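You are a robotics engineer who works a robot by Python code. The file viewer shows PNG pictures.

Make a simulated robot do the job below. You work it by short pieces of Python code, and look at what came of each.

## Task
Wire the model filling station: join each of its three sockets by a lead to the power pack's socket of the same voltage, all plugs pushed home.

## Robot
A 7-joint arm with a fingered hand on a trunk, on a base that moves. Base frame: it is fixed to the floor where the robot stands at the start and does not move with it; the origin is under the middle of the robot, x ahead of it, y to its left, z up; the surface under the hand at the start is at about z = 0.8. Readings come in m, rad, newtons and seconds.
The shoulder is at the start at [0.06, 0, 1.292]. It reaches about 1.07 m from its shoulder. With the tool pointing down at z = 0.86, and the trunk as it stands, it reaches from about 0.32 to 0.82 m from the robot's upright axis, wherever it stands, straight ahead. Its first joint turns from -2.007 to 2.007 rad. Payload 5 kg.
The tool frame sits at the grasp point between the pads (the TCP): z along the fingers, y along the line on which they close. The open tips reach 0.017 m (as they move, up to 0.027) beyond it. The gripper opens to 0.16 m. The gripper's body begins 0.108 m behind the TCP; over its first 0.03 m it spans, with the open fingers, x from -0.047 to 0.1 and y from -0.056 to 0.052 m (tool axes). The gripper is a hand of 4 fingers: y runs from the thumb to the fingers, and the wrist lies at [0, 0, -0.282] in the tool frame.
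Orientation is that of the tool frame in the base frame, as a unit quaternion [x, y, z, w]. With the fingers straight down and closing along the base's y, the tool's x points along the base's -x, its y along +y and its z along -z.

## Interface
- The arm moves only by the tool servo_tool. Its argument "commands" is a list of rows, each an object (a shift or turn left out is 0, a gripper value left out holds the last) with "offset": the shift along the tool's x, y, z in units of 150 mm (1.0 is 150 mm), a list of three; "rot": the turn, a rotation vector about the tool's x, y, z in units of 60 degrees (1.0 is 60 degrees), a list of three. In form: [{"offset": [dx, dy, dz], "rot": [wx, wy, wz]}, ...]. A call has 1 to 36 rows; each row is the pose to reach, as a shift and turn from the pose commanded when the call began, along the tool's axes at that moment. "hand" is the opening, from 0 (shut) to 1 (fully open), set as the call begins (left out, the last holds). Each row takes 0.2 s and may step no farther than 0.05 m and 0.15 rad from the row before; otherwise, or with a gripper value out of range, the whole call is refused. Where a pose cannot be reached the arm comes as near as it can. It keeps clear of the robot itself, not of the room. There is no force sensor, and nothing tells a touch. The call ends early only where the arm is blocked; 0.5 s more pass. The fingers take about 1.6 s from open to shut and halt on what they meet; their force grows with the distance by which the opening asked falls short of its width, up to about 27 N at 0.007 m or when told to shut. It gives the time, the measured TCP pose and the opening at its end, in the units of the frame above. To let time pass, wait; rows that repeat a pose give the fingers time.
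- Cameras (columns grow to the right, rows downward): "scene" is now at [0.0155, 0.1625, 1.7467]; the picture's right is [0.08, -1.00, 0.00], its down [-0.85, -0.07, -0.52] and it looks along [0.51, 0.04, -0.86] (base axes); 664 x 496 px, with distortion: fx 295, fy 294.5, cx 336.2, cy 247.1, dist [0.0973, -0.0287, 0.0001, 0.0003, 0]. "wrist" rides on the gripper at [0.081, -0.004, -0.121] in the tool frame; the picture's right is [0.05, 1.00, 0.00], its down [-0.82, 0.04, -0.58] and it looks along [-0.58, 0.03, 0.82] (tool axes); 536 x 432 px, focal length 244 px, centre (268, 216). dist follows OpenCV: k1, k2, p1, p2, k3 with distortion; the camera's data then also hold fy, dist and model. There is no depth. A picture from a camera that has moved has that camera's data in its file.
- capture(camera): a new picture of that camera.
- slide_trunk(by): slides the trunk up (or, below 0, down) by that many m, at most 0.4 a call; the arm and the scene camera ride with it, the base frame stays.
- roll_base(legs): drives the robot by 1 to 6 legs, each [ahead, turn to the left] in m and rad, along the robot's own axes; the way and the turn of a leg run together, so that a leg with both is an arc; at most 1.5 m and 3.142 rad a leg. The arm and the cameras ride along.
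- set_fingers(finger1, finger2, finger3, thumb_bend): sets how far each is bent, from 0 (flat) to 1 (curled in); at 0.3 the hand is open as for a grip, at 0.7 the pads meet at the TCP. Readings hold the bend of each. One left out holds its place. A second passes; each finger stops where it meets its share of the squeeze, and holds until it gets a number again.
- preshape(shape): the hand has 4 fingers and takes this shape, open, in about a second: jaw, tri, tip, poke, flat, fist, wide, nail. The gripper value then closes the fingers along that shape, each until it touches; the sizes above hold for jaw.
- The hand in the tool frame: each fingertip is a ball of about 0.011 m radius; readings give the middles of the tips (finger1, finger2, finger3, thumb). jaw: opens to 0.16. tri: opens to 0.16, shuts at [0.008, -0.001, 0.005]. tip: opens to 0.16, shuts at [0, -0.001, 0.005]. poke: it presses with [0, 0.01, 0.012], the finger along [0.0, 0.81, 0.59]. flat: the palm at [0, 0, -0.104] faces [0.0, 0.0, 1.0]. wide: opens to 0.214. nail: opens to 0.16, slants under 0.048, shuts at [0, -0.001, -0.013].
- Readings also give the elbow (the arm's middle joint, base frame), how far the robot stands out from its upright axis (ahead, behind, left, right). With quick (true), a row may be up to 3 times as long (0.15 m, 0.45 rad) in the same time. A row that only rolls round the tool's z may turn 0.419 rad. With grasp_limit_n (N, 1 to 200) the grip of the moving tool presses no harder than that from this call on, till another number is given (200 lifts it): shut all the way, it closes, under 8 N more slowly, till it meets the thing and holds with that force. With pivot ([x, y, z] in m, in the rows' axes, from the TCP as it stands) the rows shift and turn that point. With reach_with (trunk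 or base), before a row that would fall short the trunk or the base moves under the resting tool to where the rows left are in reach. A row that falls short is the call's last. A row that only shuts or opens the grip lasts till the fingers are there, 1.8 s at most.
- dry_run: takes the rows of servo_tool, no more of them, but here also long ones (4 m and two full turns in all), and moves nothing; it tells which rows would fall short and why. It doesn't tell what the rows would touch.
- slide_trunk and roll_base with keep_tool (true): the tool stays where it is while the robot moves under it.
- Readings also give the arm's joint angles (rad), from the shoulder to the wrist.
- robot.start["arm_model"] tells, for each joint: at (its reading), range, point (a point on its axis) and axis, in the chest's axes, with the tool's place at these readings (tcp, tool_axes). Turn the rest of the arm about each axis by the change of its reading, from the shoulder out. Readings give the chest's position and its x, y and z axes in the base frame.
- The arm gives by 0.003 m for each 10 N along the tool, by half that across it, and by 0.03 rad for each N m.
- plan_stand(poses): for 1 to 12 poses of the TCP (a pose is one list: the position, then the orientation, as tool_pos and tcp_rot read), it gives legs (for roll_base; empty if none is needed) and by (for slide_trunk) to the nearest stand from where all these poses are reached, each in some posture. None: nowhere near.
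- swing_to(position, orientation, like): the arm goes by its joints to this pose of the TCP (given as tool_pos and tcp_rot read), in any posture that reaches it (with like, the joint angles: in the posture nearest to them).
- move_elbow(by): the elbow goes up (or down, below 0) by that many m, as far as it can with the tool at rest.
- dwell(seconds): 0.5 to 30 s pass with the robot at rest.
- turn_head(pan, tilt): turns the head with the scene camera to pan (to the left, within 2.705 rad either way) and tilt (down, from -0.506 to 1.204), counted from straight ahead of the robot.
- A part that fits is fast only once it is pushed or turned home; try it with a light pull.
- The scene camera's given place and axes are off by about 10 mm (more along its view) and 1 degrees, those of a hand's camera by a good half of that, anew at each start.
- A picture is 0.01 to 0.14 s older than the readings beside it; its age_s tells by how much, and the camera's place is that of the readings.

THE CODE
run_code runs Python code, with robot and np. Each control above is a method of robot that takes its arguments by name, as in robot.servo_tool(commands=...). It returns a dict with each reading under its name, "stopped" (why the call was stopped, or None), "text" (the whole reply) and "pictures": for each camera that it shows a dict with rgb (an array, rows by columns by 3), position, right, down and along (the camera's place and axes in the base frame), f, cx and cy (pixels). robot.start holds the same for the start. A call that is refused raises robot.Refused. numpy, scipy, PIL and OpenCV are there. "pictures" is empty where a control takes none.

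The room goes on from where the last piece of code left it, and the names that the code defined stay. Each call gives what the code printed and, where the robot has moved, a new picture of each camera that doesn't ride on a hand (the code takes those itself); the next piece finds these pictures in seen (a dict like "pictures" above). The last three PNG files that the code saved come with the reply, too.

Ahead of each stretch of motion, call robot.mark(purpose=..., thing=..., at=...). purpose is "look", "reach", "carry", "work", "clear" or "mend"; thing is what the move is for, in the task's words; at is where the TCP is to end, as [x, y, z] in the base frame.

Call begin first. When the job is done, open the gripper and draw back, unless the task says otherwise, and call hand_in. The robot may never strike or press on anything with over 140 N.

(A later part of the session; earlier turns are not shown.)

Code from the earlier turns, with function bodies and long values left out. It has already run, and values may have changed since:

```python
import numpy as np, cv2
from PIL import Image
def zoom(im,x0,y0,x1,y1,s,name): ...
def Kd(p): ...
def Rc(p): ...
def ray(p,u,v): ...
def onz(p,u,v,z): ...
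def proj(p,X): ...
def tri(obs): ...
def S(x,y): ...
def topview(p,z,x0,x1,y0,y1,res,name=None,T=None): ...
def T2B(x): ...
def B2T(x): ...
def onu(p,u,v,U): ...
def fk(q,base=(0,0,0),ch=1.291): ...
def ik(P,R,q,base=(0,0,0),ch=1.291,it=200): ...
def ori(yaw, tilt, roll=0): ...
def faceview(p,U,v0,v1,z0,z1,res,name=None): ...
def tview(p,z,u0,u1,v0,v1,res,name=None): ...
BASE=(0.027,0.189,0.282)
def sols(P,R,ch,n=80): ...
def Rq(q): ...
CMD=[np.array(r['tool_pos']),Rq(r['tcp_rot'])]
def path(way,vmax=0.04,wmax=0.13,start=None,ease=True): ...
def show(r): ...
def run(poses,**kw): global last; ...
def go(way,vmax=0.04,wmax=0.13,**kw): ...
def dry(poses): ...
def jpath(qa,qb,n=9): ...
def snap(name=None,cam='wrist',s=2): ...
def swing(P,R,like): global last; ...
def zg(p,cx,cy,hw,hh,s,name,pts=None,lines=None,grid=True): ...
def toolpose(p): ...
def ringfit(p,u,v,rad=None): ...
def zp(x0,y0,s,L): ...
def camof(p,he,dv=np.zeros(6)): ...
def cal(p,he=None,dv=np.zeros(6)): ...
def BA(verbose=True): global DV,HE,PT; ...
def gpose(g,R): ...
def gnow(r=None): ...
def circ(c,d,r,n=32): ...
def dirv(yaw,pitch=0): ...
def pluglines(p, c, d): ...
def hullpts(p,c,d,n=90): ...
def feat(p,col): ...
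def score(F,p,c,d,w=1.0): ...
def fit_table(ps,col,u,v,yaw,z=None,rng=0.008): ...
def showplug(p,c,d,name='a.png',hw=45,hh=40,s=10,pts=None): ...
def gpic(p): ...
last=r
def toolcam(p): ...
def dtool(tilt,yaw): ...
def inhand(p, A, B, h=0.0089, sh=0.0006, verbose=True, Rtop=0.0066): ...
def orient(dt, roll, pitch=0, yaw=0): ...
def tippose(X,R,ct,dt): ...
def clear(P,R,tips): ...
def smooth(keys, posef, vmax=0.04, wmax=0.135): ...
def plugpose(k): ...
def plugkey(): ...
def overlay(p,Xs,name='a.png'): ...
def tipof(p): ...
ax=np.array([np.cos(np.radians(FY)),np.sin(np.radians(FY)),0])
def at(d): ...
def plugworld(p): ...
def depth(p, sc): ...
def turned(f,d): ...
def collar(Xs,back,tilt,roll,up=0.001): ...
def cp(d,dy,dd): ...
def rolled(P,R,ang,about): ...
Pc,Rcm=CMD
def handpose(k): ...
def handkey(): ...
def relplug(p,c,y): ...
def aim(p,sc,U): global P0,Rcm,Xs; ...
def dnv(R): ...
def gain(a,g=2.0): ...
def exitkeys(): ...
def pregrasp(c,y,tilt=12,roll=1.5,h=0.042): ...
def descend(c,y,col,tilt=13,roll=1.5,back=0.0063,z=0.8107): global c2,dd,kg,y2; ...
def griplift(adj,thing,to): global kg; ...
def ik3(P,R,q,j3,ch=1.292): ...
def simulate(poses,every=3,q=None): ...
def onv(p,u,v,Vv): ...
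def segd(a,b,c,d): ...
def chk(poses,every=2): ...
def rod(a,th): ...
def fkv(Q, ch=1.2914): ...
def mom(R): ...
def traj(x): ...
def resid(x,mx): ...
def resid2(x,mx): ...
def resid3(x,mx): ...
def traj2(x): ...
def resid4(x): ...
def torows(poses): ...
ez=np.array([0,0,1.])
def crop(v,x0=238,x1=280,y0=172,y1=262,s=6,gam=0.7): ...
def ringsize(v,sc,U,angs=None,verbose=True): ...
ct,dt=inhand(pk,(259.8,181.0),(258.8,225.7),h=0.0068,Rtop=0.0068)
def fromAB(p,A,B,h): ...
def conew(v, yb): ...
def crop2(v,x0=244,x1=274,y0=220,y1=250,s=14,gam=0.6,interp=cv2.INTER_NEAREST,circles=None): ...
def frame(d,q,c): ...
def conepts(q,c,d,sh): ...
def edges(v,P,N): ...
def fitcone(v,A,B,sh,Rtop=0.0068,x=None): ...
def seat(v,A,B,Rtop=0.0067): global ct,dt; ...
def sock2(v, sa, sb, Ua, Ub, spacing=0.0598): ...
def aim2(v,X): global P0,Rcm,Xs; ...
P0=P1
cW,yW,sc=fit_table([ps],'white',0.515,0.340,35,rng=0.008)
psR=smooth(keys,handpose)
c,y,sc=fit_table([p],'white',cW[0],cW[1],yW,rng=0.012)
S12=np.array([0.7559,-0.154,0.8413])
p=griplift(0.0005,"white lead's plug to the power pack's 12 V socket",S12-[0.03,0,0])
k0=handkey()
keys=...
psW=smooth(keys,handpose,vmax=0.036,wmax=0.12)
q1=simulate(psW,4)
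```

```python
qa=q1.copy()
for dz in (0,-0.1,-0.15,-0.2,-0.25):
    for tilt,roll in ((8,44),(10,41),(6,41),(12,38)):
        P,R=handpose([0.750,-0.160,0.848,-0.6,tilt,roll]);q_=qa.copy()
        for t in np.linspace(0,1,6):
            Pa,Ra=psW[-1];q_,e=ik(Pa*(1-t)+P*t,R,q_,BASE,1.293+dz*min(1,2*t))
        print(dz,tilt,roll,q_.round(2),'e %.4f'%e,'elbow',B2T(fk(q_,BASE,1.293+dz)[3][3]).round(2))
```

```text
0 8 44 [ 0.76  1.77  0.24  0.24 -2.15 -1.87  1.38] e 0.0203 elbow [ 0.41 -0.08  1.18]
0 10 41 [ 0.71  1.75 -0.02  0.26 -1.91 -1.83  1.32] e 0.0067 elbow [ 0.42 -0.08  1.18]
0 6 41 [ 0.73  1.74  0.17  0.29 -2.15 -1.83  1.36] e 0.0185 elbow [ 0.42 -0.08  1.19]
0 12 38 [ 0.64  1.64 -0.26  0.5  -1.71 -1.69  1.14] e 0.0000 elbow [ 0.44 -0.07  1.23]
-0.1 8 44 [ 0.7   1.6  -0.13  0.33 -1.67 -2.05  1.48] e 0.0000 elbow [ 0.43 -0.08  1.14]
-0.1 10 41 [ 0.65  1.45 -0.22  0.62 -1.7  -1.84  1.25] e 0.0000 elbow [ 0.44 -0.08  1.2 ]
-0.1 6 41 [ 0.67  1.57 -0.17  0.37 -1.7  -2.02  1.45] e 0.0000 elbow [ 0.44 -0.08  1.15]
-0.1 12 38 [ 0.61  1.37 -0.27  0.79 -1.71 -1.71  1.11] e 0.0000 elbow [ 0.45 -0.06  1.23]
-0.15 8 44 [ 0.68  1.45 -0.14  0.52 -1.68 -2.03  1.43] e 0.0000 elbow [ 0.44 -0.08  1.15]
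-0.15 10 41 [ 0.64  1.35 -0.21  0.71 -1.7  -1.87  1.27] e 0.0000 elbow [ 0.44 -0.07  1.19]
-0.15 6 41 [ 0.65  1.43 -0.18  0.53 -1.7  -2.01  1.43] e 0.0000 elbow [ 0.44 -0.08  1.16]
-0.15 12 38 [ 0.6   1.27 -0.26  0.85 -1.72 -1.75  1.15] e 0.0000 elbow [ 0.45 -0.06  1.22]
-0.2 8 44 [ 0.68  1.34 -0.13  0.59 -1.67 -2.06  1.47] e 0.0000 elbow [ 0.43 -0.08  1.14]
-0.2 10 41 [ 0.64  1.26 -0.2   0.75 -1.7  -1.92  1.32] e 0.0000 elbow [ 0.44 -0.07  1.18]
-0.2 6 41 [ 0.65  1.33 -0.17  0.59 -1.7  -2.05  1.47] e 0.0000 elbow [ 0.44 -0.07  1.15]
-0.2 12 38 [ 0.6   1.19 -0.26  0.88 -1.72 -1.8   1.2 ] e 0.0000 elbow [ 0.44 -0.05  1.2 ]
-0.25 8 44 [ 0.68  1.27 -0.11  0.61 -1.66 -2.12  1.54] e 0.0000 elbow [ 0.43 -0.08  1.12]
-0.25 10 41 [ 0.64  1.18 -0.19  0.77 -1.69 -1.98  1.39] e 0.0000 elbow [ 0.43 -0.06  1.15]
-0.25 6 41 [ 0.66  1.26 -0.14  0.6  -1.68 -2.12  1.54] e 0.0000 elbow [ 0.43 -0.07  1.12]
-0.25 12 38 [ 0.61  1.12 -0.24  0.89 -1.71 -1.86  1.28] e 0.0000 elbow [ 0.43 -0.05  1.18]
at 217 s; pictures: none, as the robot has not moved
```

```python
k0=handkey()
keys=[k0,[0.53,0.315,0.895,30,15,3],[0.55,0.18,0.965,8,19,9],[0.565,0.0,1.0,-10,19,18],[0.61,-0.125,1.012,-10,16,30],[0.70,-0.160,1.016,-0.6,11,42]]
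psW=smooth(keys,handpose,vmax=0.036,wmax=0.12);print(len(psW));q1=simulate(psW,4)
t=robot.dry_run(commands=torows(psW))['text'];print(t)
if t.startswith('every row'):
    r=run(psW,grasp_limit_n=200)
    p=snap('w.png');ps=snap('s.png','scene',2)
```

```text
19
0 [-0.72  0.92 -0.35  2.28 -0.78 -0.5  -0.67] [0.523 0.339 0.844] f3 [0.472 0.45  0.866] el [0.4  0.37 1.49] 
4 [-0.45  0.66 -0.39  2.44 -0.91 -0.52 -0.48] [0.547 0.239 0.934] f3 [0.539 0.359 0.968] el [0.39 0.27 1.58] 
8 [-0.1   0.58 -0.46  2.41 -1.24 -0.62 -0.16] [0.56  0.105 0.972] f3 [0.59  0.216 1.019] el [0.38 0.17 1.6 ] 
12 [ 0.22  0.67 -0.53  2.16 -1.53 -0.94  0.2 ] [ 0.577 -0.033  0.993] f3 [0.62  0.066 1.055] el [0.4  0.09 1.57] 
16 [ 0.54  0.99 -0.4   1.45 -1.67 -1.52  0.78] [ 0.655 -0.141  1.005] f3 [ 0.691 -0.058  1.091] el [ 0.42 -0.02  1.47] 
18 [ 0.63  1.19 -0.28  1.02 -1.68 -1.81  1.08] [ 0.703 -0.151  1.008] f3 [ 0.731 -0.073  1.101] el [ 0.43 -0.06  1.4 ] 
every row is in reach
fingertips at the last pose, as now bent (base frame): [[0.665, 0.132, 1.07], [0.713, 0.064, 1.024], [0.724, 0.141, 1.077], [0.72, 0.041, 1.005]]
stopped None | T [ 0.7028 -0.1508  1.0098] | err mm [ 0.3 -0.1  2.3] rot [-0.003  0.003  0.   ] | w 0.0032 
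 q [0.628, 1.185, -0.288, 1.016, -1.674, -1.819, 1.093] ch 1.2933 tips [[0.03, 0.0938, 0.005], [0.0006, 0.0107, -0.0111], [-0.0303, 0.0948, 0.0039], [0.0007, -0.0169, -0.0141]] [0.27, 0.74, 0.27, 0.59]
at 221 s; pictures: scene, w.png, s.png
```

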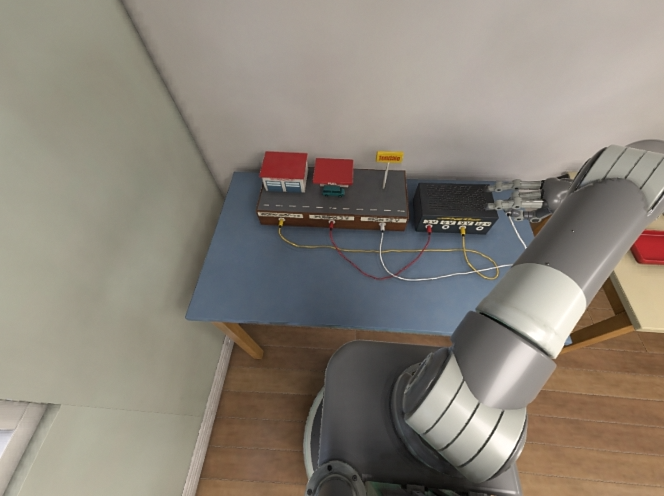

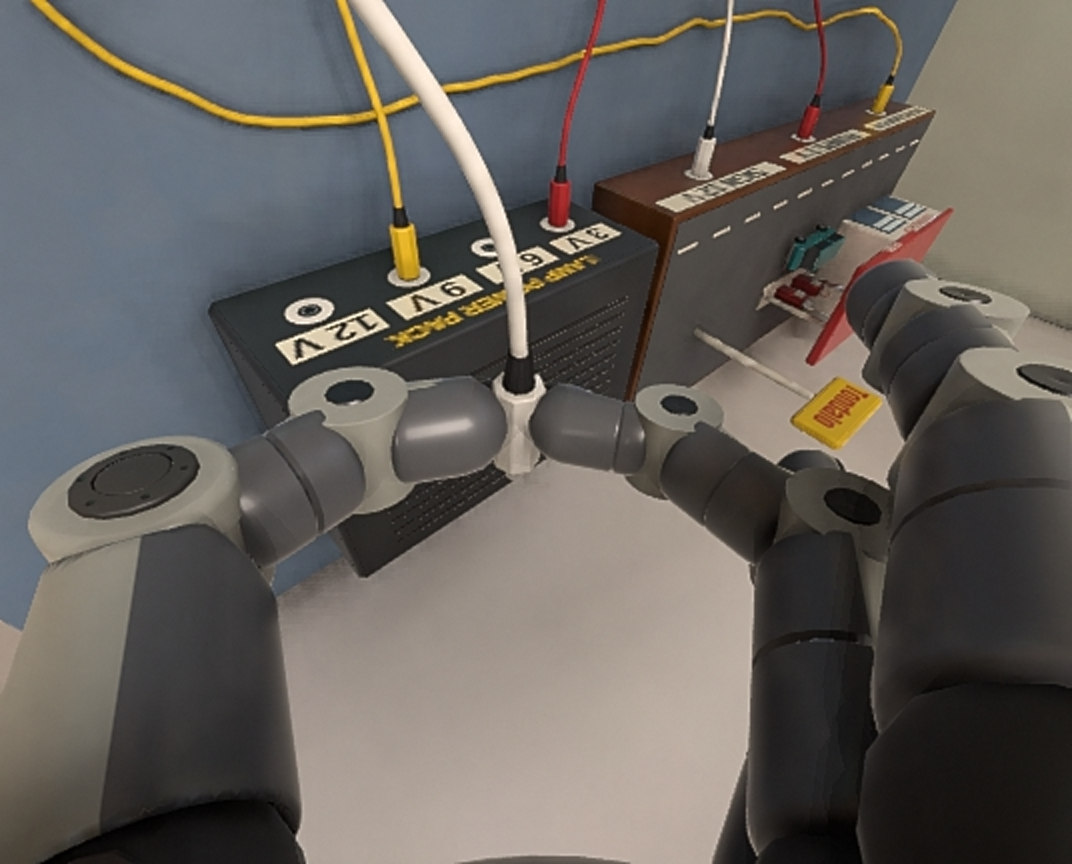

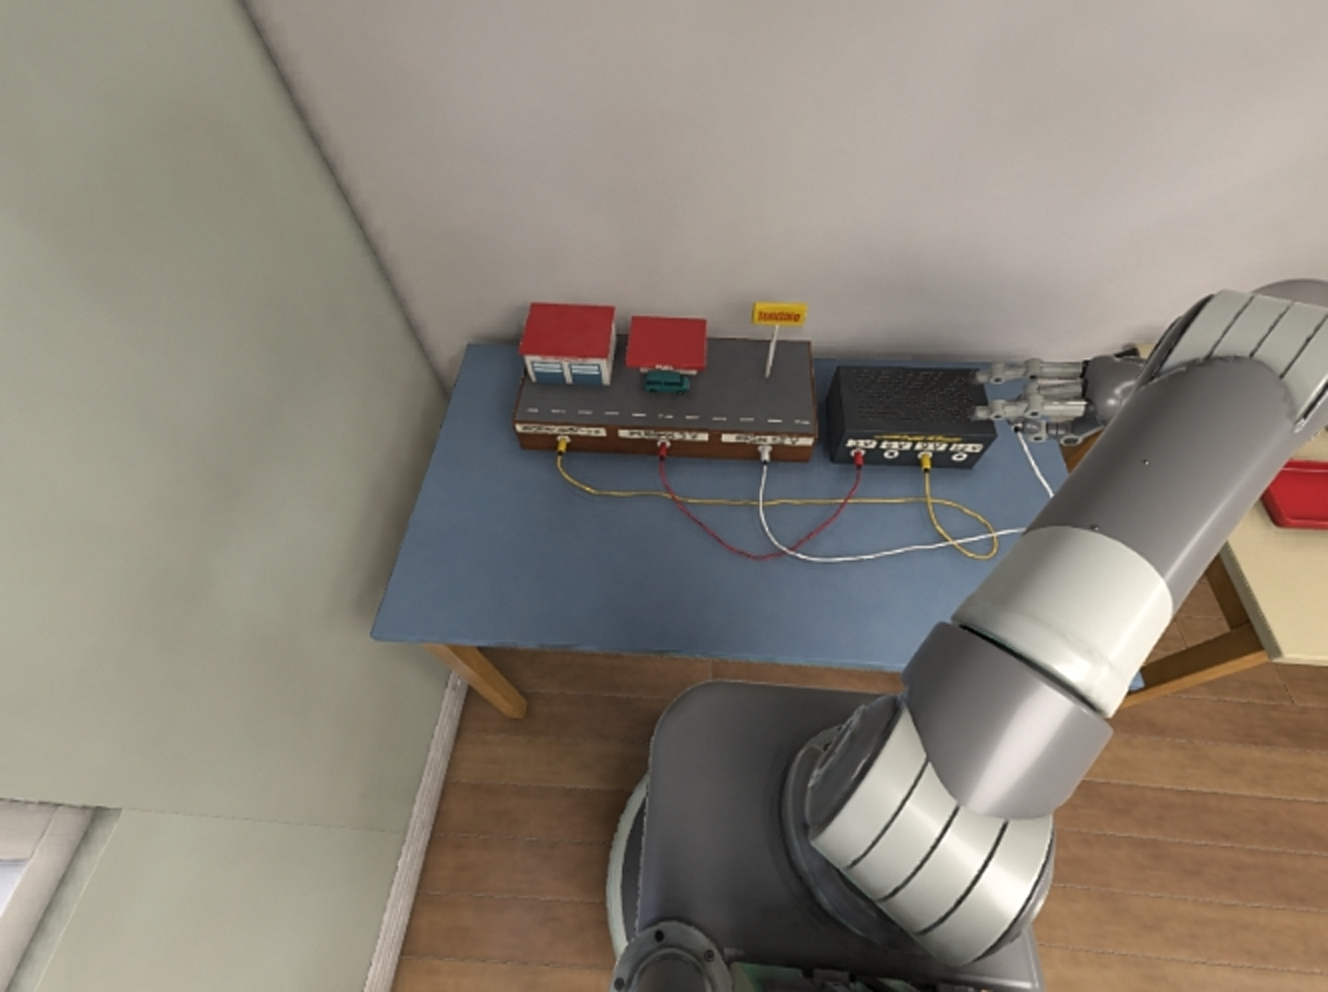

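```python
pabove=p
Image.fromarray(np.hstack([zg(p,203,126,22,26,16,None),zg(p,279,103,22,26,16,None)])).save('b.png')
ch0=last['chest position'][2]
robot.mark(purpose='carry',thing="white lead's plug to the power pack's 12 V socket",at=(CMD[0]+[0,0,-0.15]).tolist())
r=robot.slide_trunk(by=-0.15);last=r;CMD[0]=CMD[0]+np.array([0,0,-0.15]);show(r);print(r['chest position'][2]-ch0)
p=snap('w.png');zg(p,256,222,40,45,10,'a.png');
```

```text
stopped None | T [ 0.7039 -0.15    0.859 ] | err mm [1.4 0.7 1.5] rot [-0.004 -0.    -0.003] | w 0.003 
 q [0.623, 1.178, -0.295, 1.026, -1.665, -1.817, 1.086] ch 1.1396 tips [[0.0299, 0.0934, 0.0056], [0.0006, 0.0107, -0.0111], [-0.03, 0.0932, 0.0057], [0.0007, -0.0169, -0.0141]] [0.28, 0.74, 0.28, 0.59]
-0.15369999999999995
at 223 s; pictures: scene, b.png, w.png, a.png
```

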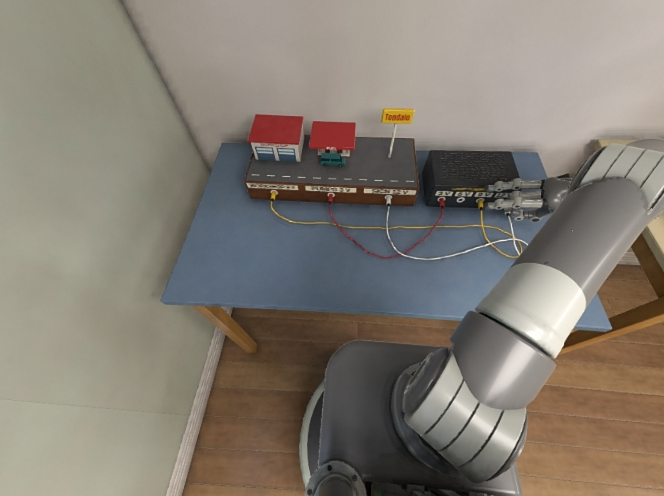

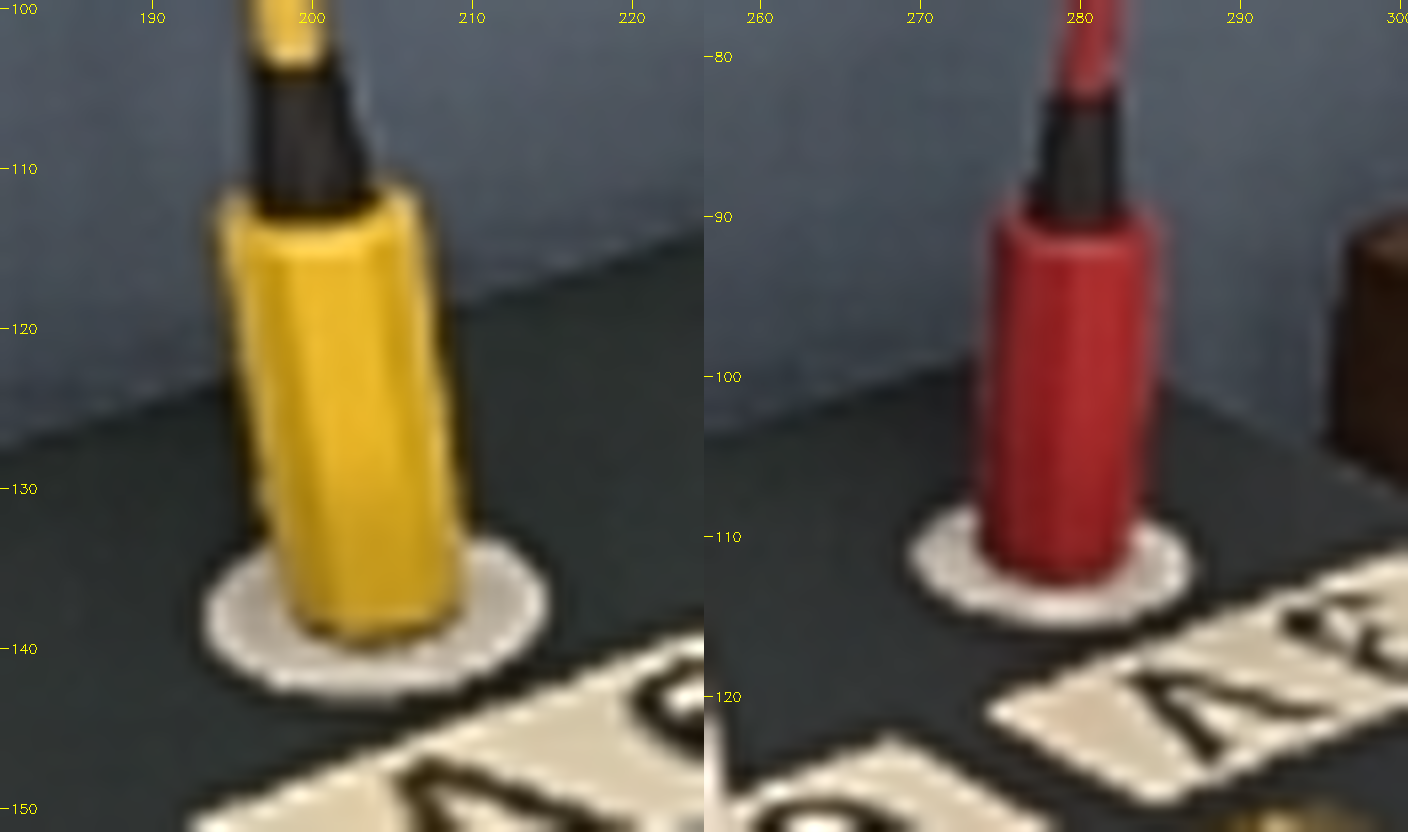

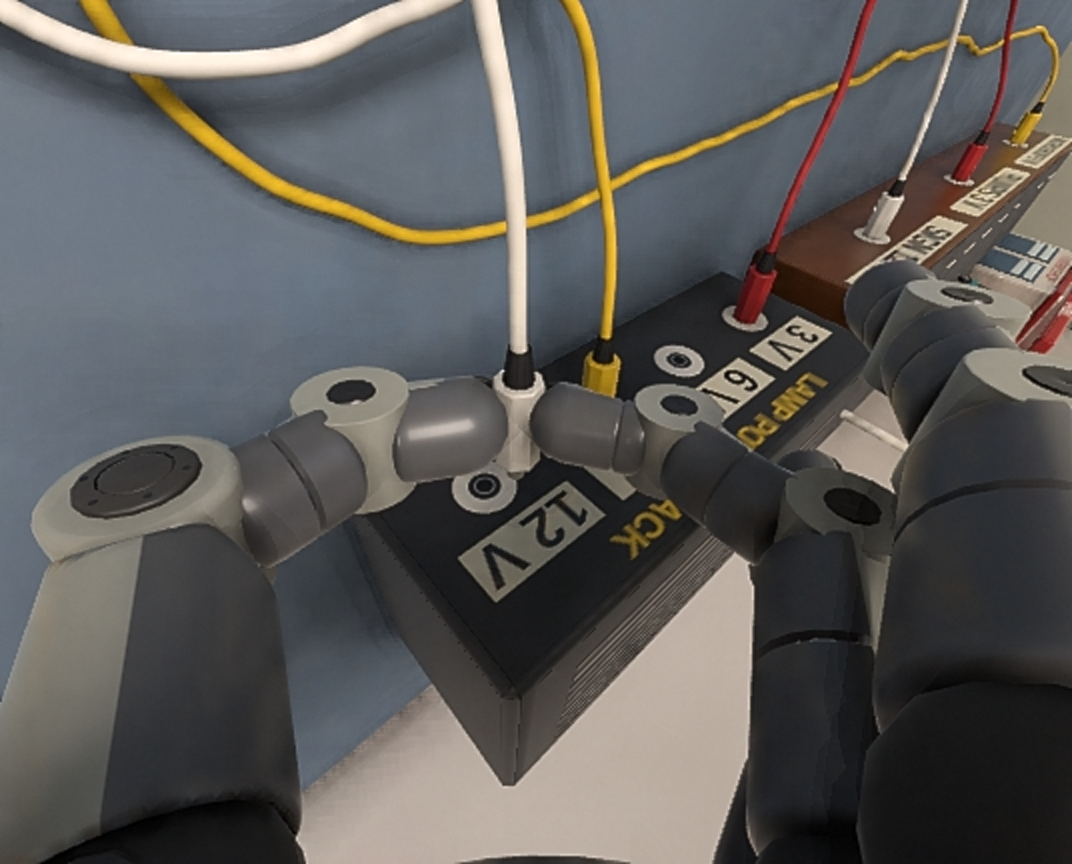

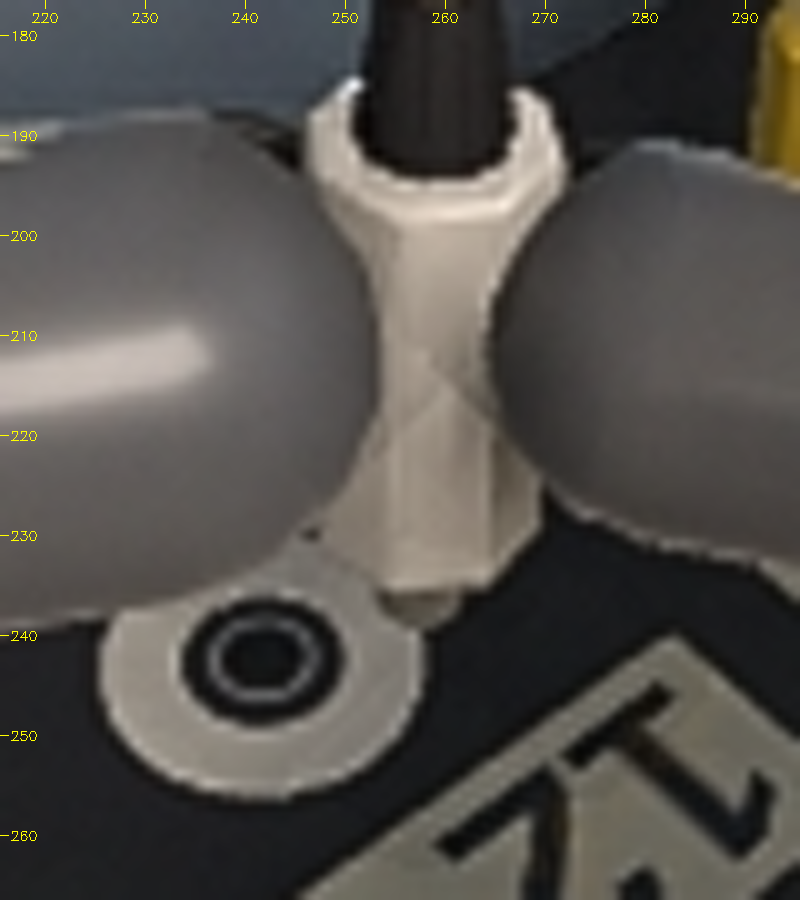

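```python
seat(p,(259.1,199.0),(258.1,235.7),0.0064)
U=0.7559
Xs=sock2(p,(241.9,242.4),(338.3,180),0.7559,0.7571,spacing=0.1196);print(Xs,tipof(p))
for roll in (42,44,46):
    R3=orient(dt,roll,0);print(roll);clear(*tippose(Xs+ax*0.01,R3,ct,dt),last['fingertips'])
    q_,e=ik(*tippose(Xs+ax*0.022,R3,ct,dt),np.array(last['joint angles']),BASE,last['chest position'][2]);print(q_.round(2),e)
```

```text
h 6.2 tilt 10.1 yaw 0.5 shift [-0.34 -1.1 ] rms 0.16 tip [-0.0262 -0.0011 -0.0015] front ahead of balls 18.4
38 centre [ 0.7559 -0.1541  0.8395] px [241.79 242.81] R 12.022 rms 0.35 cam-face 0.1476
39 centre [ 0.7571 -0.0329  0.839 ] px [339.08 179.79] R 12.346 rms 0.15 cam-face 0.1488
scale 0.9867
[ 0.7539 -0.1549  0.8408] [ 0.7272 -0.1567  0.8608]
42
  f3 [ 0.7705 -0.0807  0.899 ]
  f1 [ 0.7116 -0.0727  0.8918]
  palm [ 0.7642 -0.2684  0.8846]
  thk [ 0.735  -0.1945  0.8166]
  thk2 [ 0.7291 -0.2372  0.8179]
  cam [ 0.6208 -0.2201  0.8882]
[ 0.63  1.35 -0.24  0.71 -1.65 -1.9   1.29] 4.136668804737616e-06
44
  f3 [ 0.7705 -0.0828  0.9016]
  f1 [ 0.7116 -0.0745  0.8946]
  palm [ 0.7642 -0.2699  0.8806]
  thk [ 0.735  -0.1936  0.8153]
  thk2 [ 0.7291 -0.2364  0.815 ]
  cam [ 0.6207 -0.2217  0.8858]
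[ 0.66  1.39 -0.21  0.65 -1.64 -1.95  1.34] 1.4919836207514431e-06
46
  f3 [ 0.7705 -0.085   0.9041]
  f1 [ 0.7116 -0.0764  0.8973]
  palm [ 0.7641 -0.2712  0.8766]
  thk [ 0.735  -0.1927  0.8139]
  thk2 [ 0.7291 -0.2354  0.8122]
  cam [ 0.6207 -0.2233  0.8834]
[ 0.68  1.42 -0.17  0.58 -1.62 -2.    1.39] 8.0960855912785e-06
at 223 s; pictures: none, as the robot has not moved
```

```python
def sock1(v,sc,U):
    C,R_,D=ringsize(v,sc,U);o=B2T(cal(v)['position']);k=12.055/R_;print('scale %.4f'%k);return o+(C-o)*k
Xs=ringsize(p,(241.8,242.7),U)[0]
R3=orient(dt,43,0)
pp=[tippose(Xs-ax*a+ez*b,R3,ct,dt) for a,b in ((0.019,0.018),(0.011,0.017),(0.0065,0.015),(0.005,0.0115),(0.005,0.007),(0.005,0.0025),(0.005,-0.001))]
print(np.round([B2T(a+b@np.array(last['fingertips'][2])) for a,b in pp],4))
r=run(pp)
p=snap('w.png');overlay(p,Xs);plugworld(p);print(B2T(cal(p)['TP']+cal(p)['TR']@p['tips'][2]))
```

```text
39 centre [ 0.7559 -0.1541  0.8396] px [241.8  242.82] R 12.019 rms 0.40 cam-face 0.1476
[[ 0.7435 -0.0806  0.9171]
 [ 0.7515 -0.0807  0.9161]
 [ 0.756  -0.0808  0.9141]
 [ 0.7575 -0.0808  0.9106]
 [ 0.7575 -0.0808  0.9061]
 [ 0.7575 -0.0808  0.9016]
 [ 0.7575 -0.0808  0.8981]]
stopped None | T [ 0.7267 -0.1487  0.8389] | err mm [1.3 0.  3.9] rot [ 0.015 -0.008 -0.005] | w 0.0024 
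 q [0.648, 1.295, -0.25, 0.843, -1.642, -1.881, 1.201] ch 1.1396 tips [[0.0299, 0.0954, 0.0045], [0.0006, 0.0107, -0.0111], [-0.0296, 0.102, 0.0005], [0.0007, -0.0169, -0.0141]] [0.27, 0.74, 0.21, 0.59]
tip [ 0.7507 -0.1551  0.8416] socket [ 0.7559 -0.1541  0.8396] diff mm [ 5.2  1.1 -2.1]
plug yaw,pitch -0.9 0.3
[ 0.756  -0.0799  0.912 ]
at 225 s; pictures: scene, w.png, a.png
```

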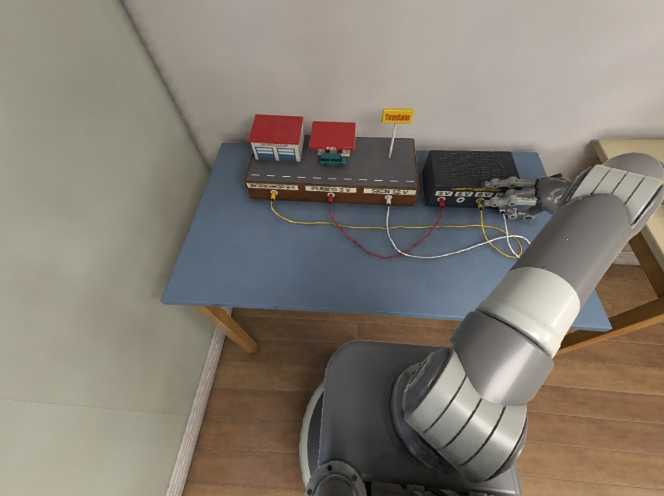

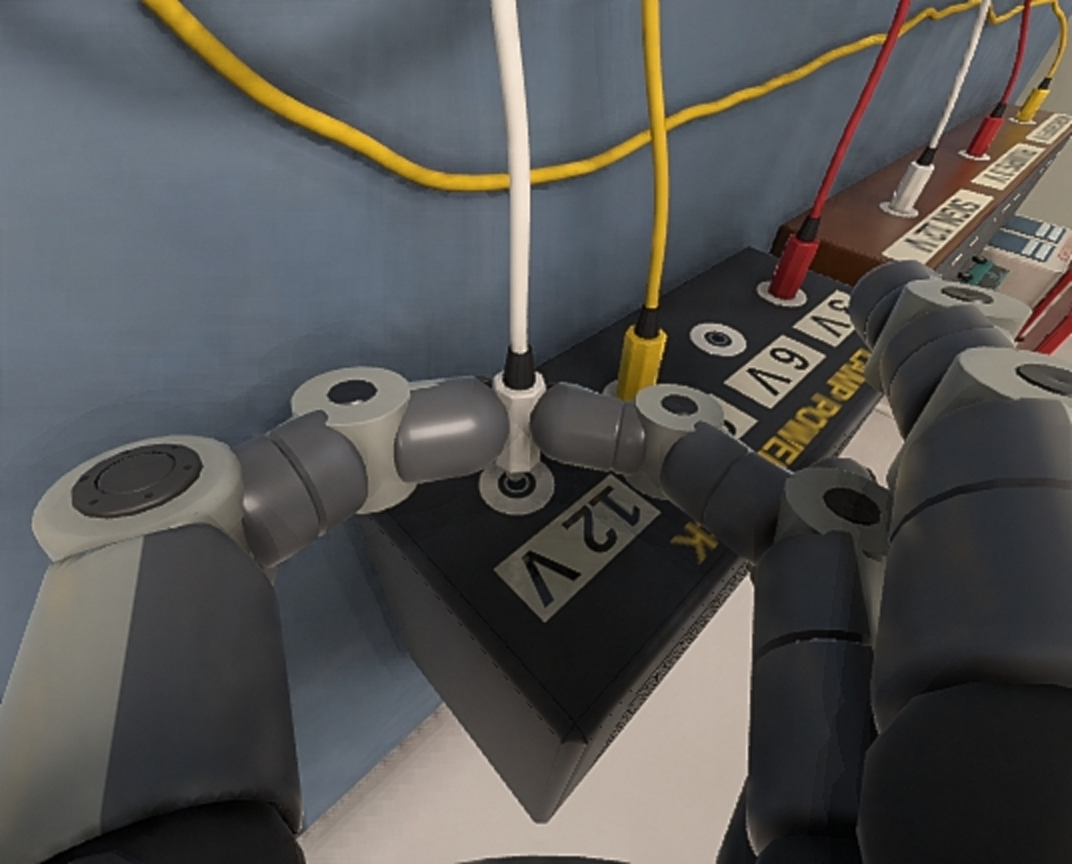

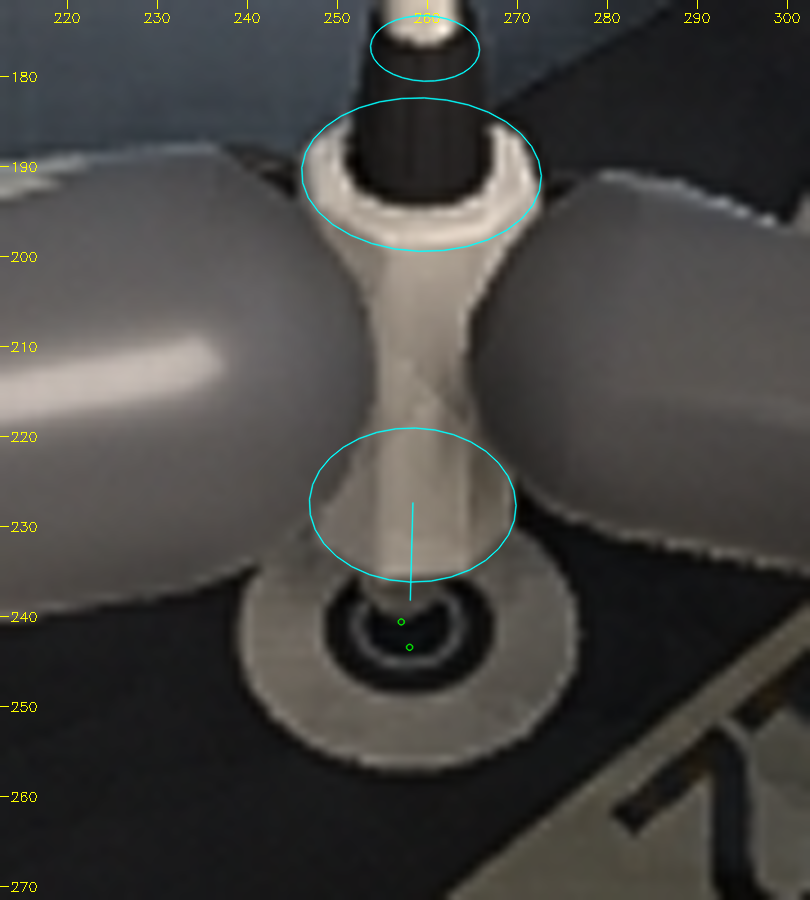

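```python
seat(p,(259.1,199.1),(258.1,235.7),0.0064)
X_=sock1(p,(258,241.3),U);sock2(p,(258,241.3),(358.5,169.5),0.7559,0.7571,spacing=0.1196)
aim2(p,X_)
P0=P0-dnv(Rcm)*0.0012
robot.mark(purpose='work',thing="white plug into the power pack's 12 V socket",at=at(0.010)[0].tolist())
r=run([at(d) for d in (-0.003,-0.001,0.0005)])
p=snap('w.png');overlay(p,Xs);plugworld(p)
X_=sock1(p,(258,238),U);df=X_-tipof(p);R_=cal(p)['TR'];print('along %.1f up %.1f side %.1f'%(df@ax*1000,-T2B(df)@dnv(R_)*1000,T2B(df)@R_[:,1]*1000))
```

```text
h 6.0 tilt 10.3 yaw 0.3 shift [-0.31 -1.12] rms 0.17 tip [-0.026  -0.0011 -0.0016] front ahead of balls 18.2
42 centre [ 0.7559 -0.1539  0.8403] px [257.99 241.17] R 12.010 rms 0.17 cam-face 0.1231
scale 1.0037
42 centre [ 0.7559 -0.1539  0.8403] px [257.99 241.17] R 12.010 rms 0.17 cam-face 0.1231
42 centre [ 0.7571 -0.0337  0.8399] px [358.53 169.1 ] R 12.222 rms 0.17 cam-face 0.1243
scale 0.9945
socket [ 0.7564 -0.1537  0.8401] along 5.8 up -2.2 side 0.1
stopped None | T [ 0.7305 -0.1483  0.8383] | err mm [-1.3 -0.4  4. ] rot [ 0.016 -0.012  0.004] | w 0.0025 
 q [0.646, 1.312, -0.244, 0.808, -1.641, -1.89, 1.216] ch 1.1405 tips [[0.0299, 0.0954, 0.0045], [0.0001, 0.0116, -0.0108], [-0.0301, 0.1036, -0.0003], [0.0007, -0.0169, -0.0141]] [0.27, 0.74, 0.2, 0.59]
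tip [ 0.7565 -0.1544  0.8414] socket [ 0.7564 -0.1537  0.8401] diff mm [-0.1  0.7 -1.3]
plug yaw,pitch -0.4 0.4
38 centre [ 0.7559 -0.155   0.8417] px [257.65 238.29] R 11.896 rms 0.20 cam-face 0.1171
scale 1.0134
along 1.0 up -0.6 side -0.2
at 226 s; pictures: scene, w.png, a.png
```

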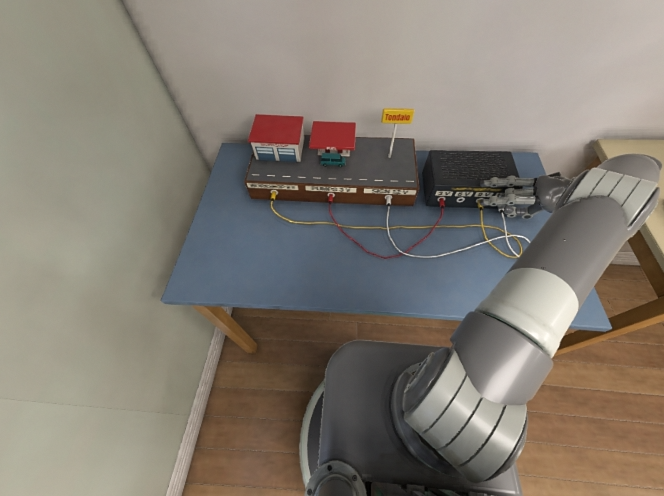

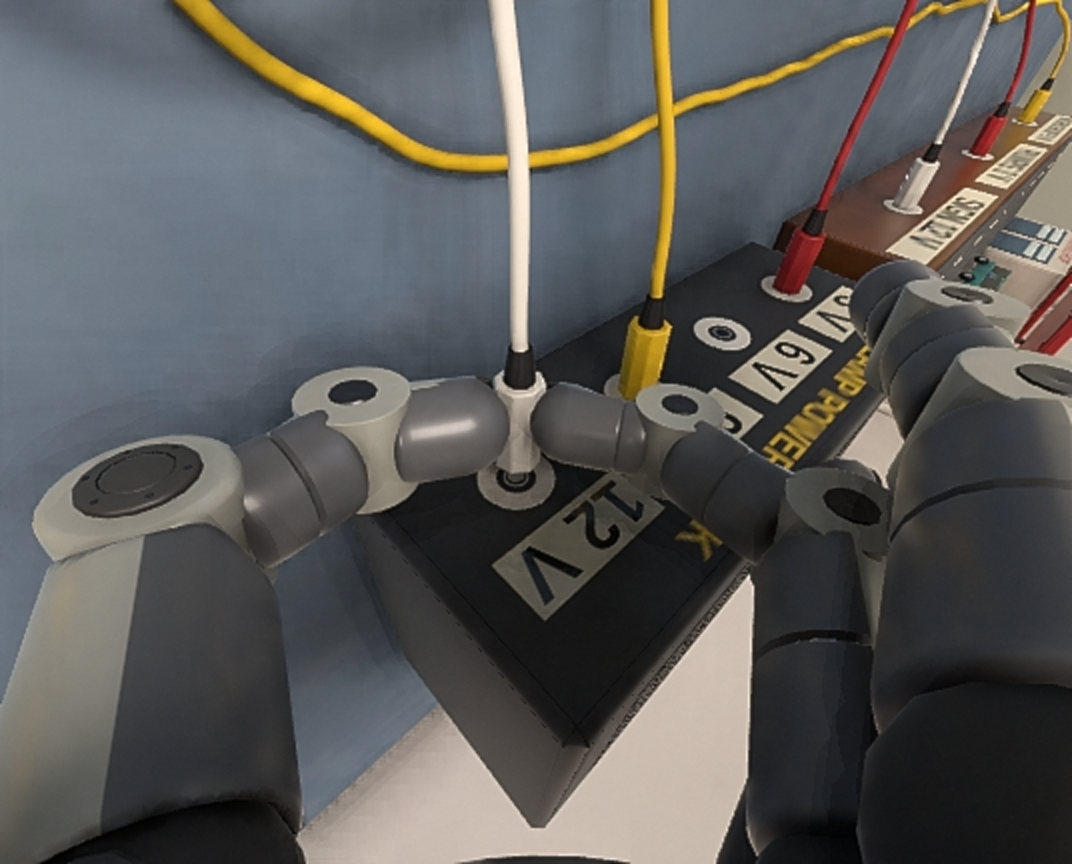

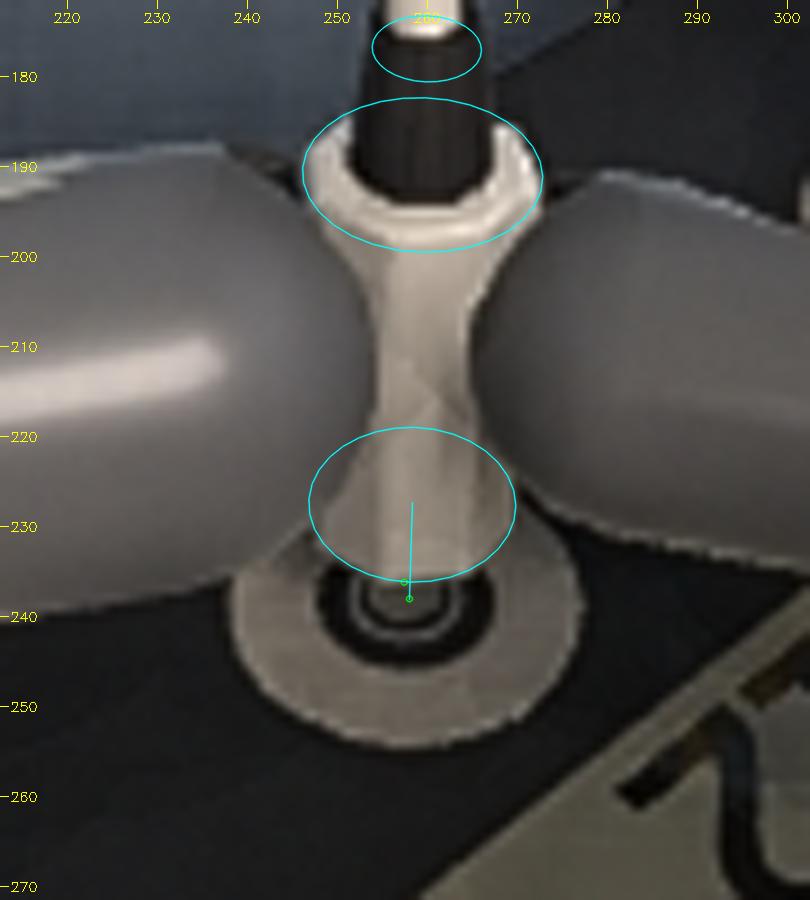

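```python
r=run([at(d) for d in (0.003,0.0055,0.008,0.010)])
p=snap('w.png');overlay(p,Xs);plugworld(p)
X_=sock1(p,(258,233),U);df=X_-tipof(p);R_=cal(p)['TR'];print('along %.1f up %.1f side %.1f'%(df@ax*1000,-T2B(df)@dnv(R_)*1000,T2B(df)@R_[:,1]*1000))
```

```text
stopped None | T [ 0.7355 -0.1498  0.838 ] | err mm [-5.8 -1.7  3.7] rot [ 0.01  -0.01   0.008] | w 0.0024 
 q [0.648, 1.333, -0.237, 0.764, -1.641, -1.906, 1.244] ch 1.1408 tips [[0.0299, 0.0954, 0.0045], [0.0001, 0.0116, -0.0108], [-0.0301, 0.1036, -0.0003], [-0.0003, -0.0162, -0.0143]] [0.27, 0.74, 0.2, 0.59]
tip [ 0.7615 -0.1542  0.8408] socket [ 0.7564 -0.1537  0.8401] diff mm [-5.2  0.5 -0.7]
plug yaw,pitch -0.1 0.2
30 centre [ 0.7559 -0.1547  0.8415] px [258.25 233.18] R 11.959 rms 0.12 cam-face 0.1114
scale 1.0081
along -4.7 up 0.1 side 0.1
at 227 s; pictures: scene, w.png, a.png
```

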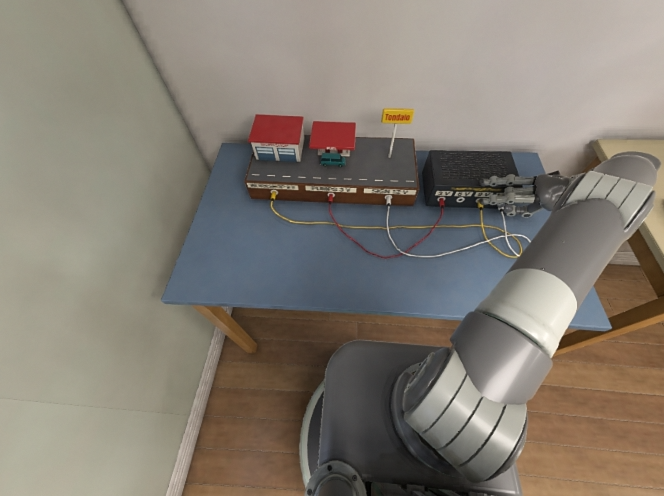

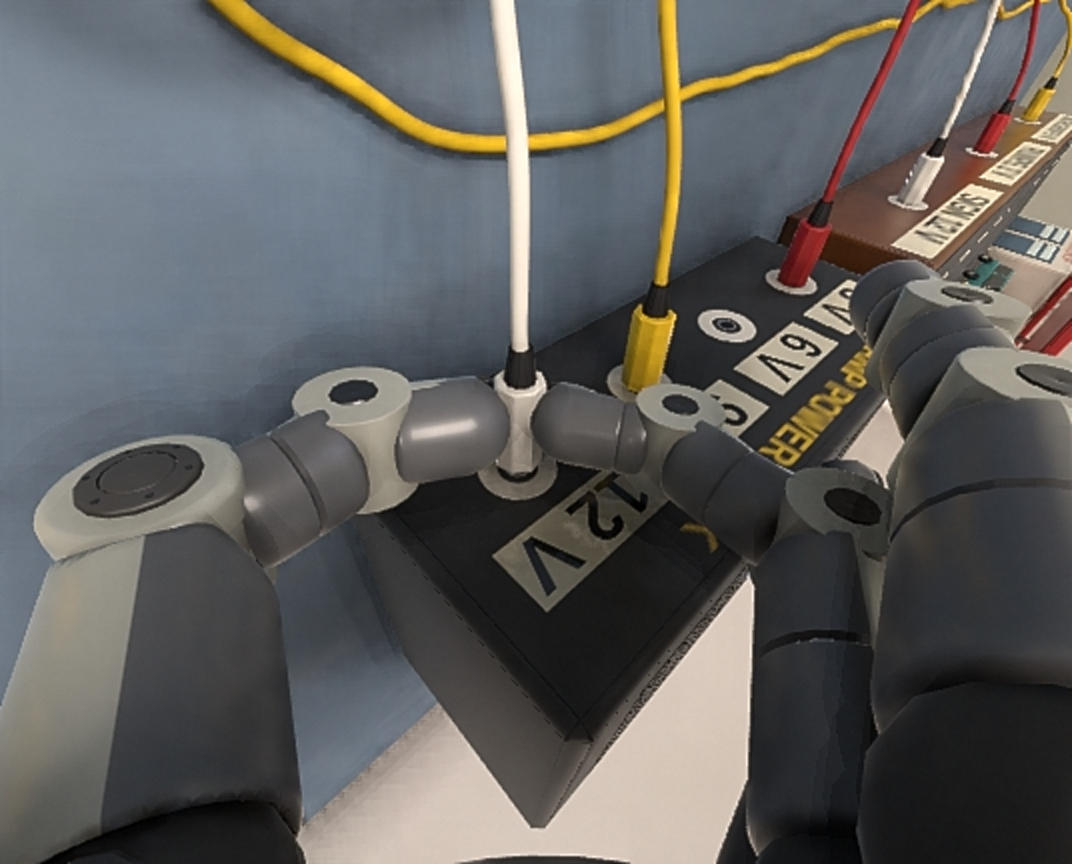

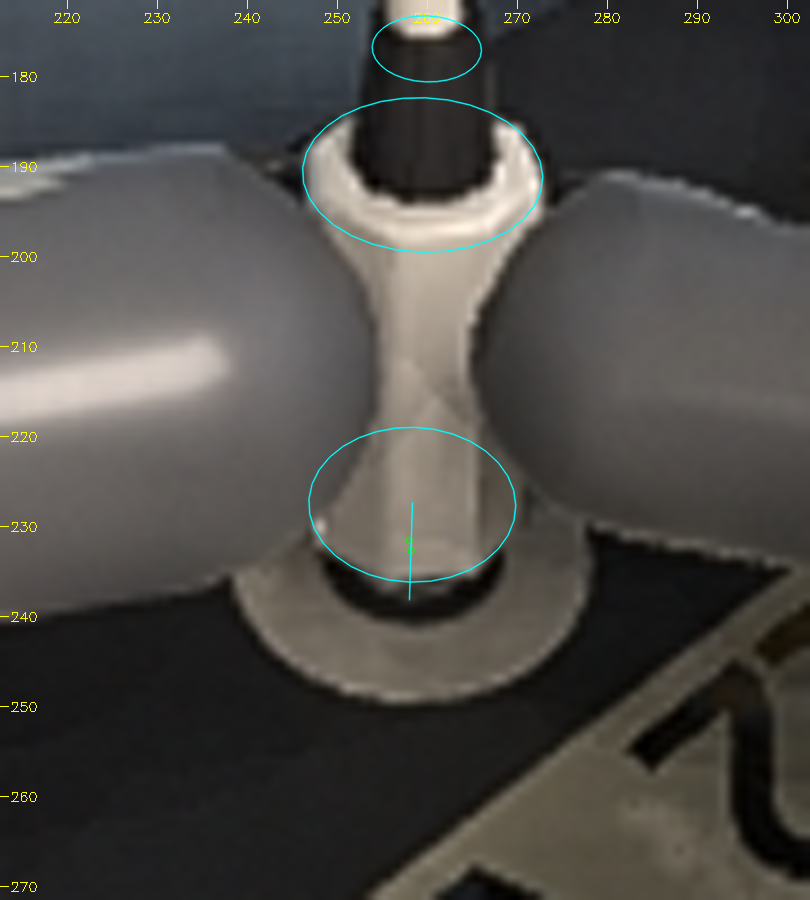

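```python
r=run([at(d) for d in (0.0125,0.015,0.018,0.0205)])
p=snap('w.png');overlay(p,Xs);plugworld(p)
X_=sock1(p,(259,228),U);df=X_-tipof(p);R_=cal(p)['TR'];print('along %.1f up %.1f side %.1f'%(df@ax*1000,-T2B(df)@dnv(R_)*1000,T2B(df)@R_[:,1]*1000))
```

```text
stopped None | T [ 0.7418 -0.1495  0.8389] | err mm [-10.1  -1.4   4.6] rot [ 0.008 -0.006  0.009] | w 0.0025 
 q [0.651, 1.361, -0.227, 0.703, -1.639, -1.929, 1.286] ch 1.1399 tips [[0.0299, 0.0954, 0.0045], [0.0001, 0.0116, -0.0108], [-0.0298, 0.1042, 0.0], [-0.0003, -0.0162, -0.0143]] [0.27, 0.74, 0.2, 0.87]
tip [ 0.7673 -0.1551  0.8408] socket [ 0.7564 -0.1537  0.8401] diff mm [-11.    1.4  -0.8]
plug yaw,pitch 0.0 0.0
25 centre [ 0.7559 -0.1554  0.8425] px [259.97 227.47] R 11.579 rms 0.25 cam-face 0.1053
scale 1.0411
along -7.1 up -2.4 side 1.0
at 228 s; pictures: scene, w.png, a.png
```

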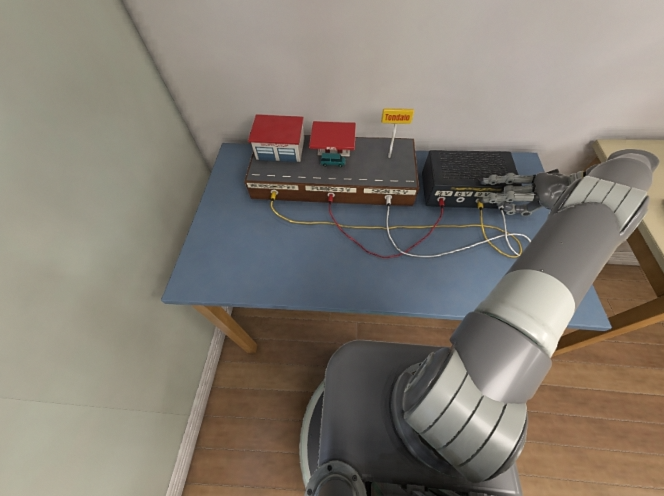

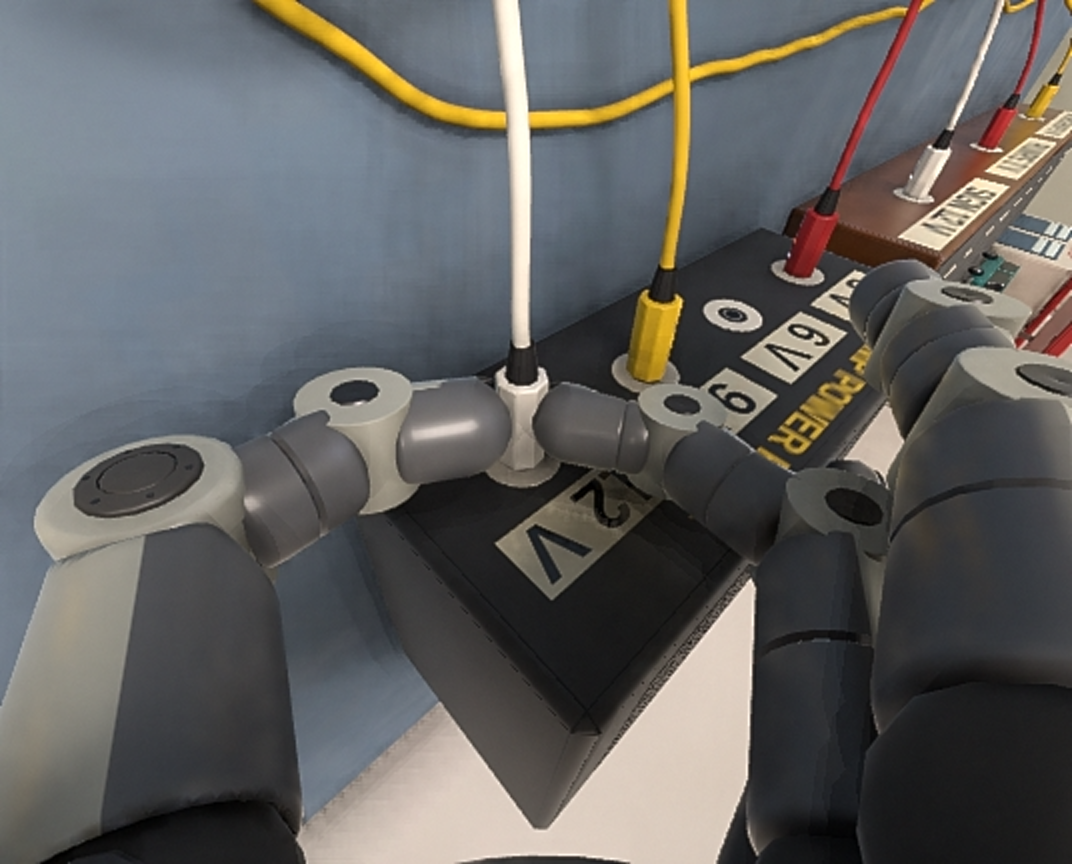

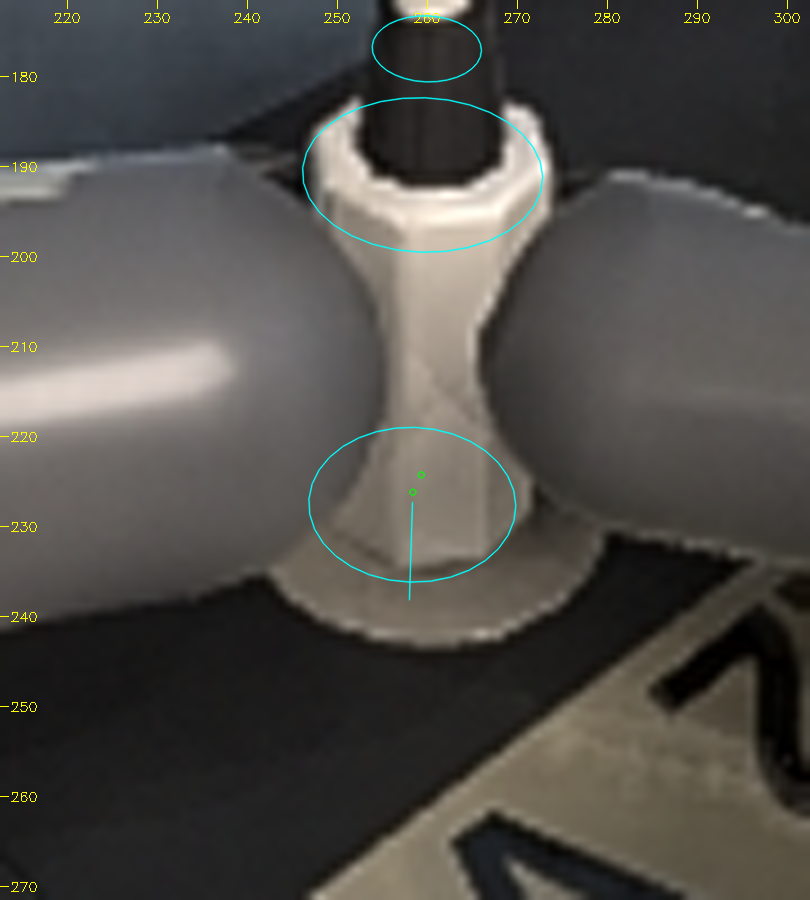

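```python
p_prev=p
r=run([at(d) for d in (0.016,0.011,0.007,0.0052)])
p=snap('w.png')
Image.fromarray(np.hstack([crop2(v,x0=238,x1=282,y0=180,y1=254,s=11,interp=cv2.INTER_CUBIC) for v in (p_prev,p)])).save('a.png')
```

```text
stopped None | T [ 0.7405 -0.1479  0.8378] | err mm [4.  0.1 3.5] rot [ 0.01  -0.01  -0.003] | w 0.0022 
 q [0.646, 1.33, -0.239, 0.768, -1.635, -1.899, 1.248] ch 1.1399 tips [[0.0299, 0.0954, 0.0045], [0.0001, 0.0116, -0.0108], [-0.0301, 0.1039, 0.0003], [-0.0003, -0.0162, -0.0143]] [0.27, 0.74, 0.2, 0.59]
at 229 s; pictures: scene, w.png, a.png
```

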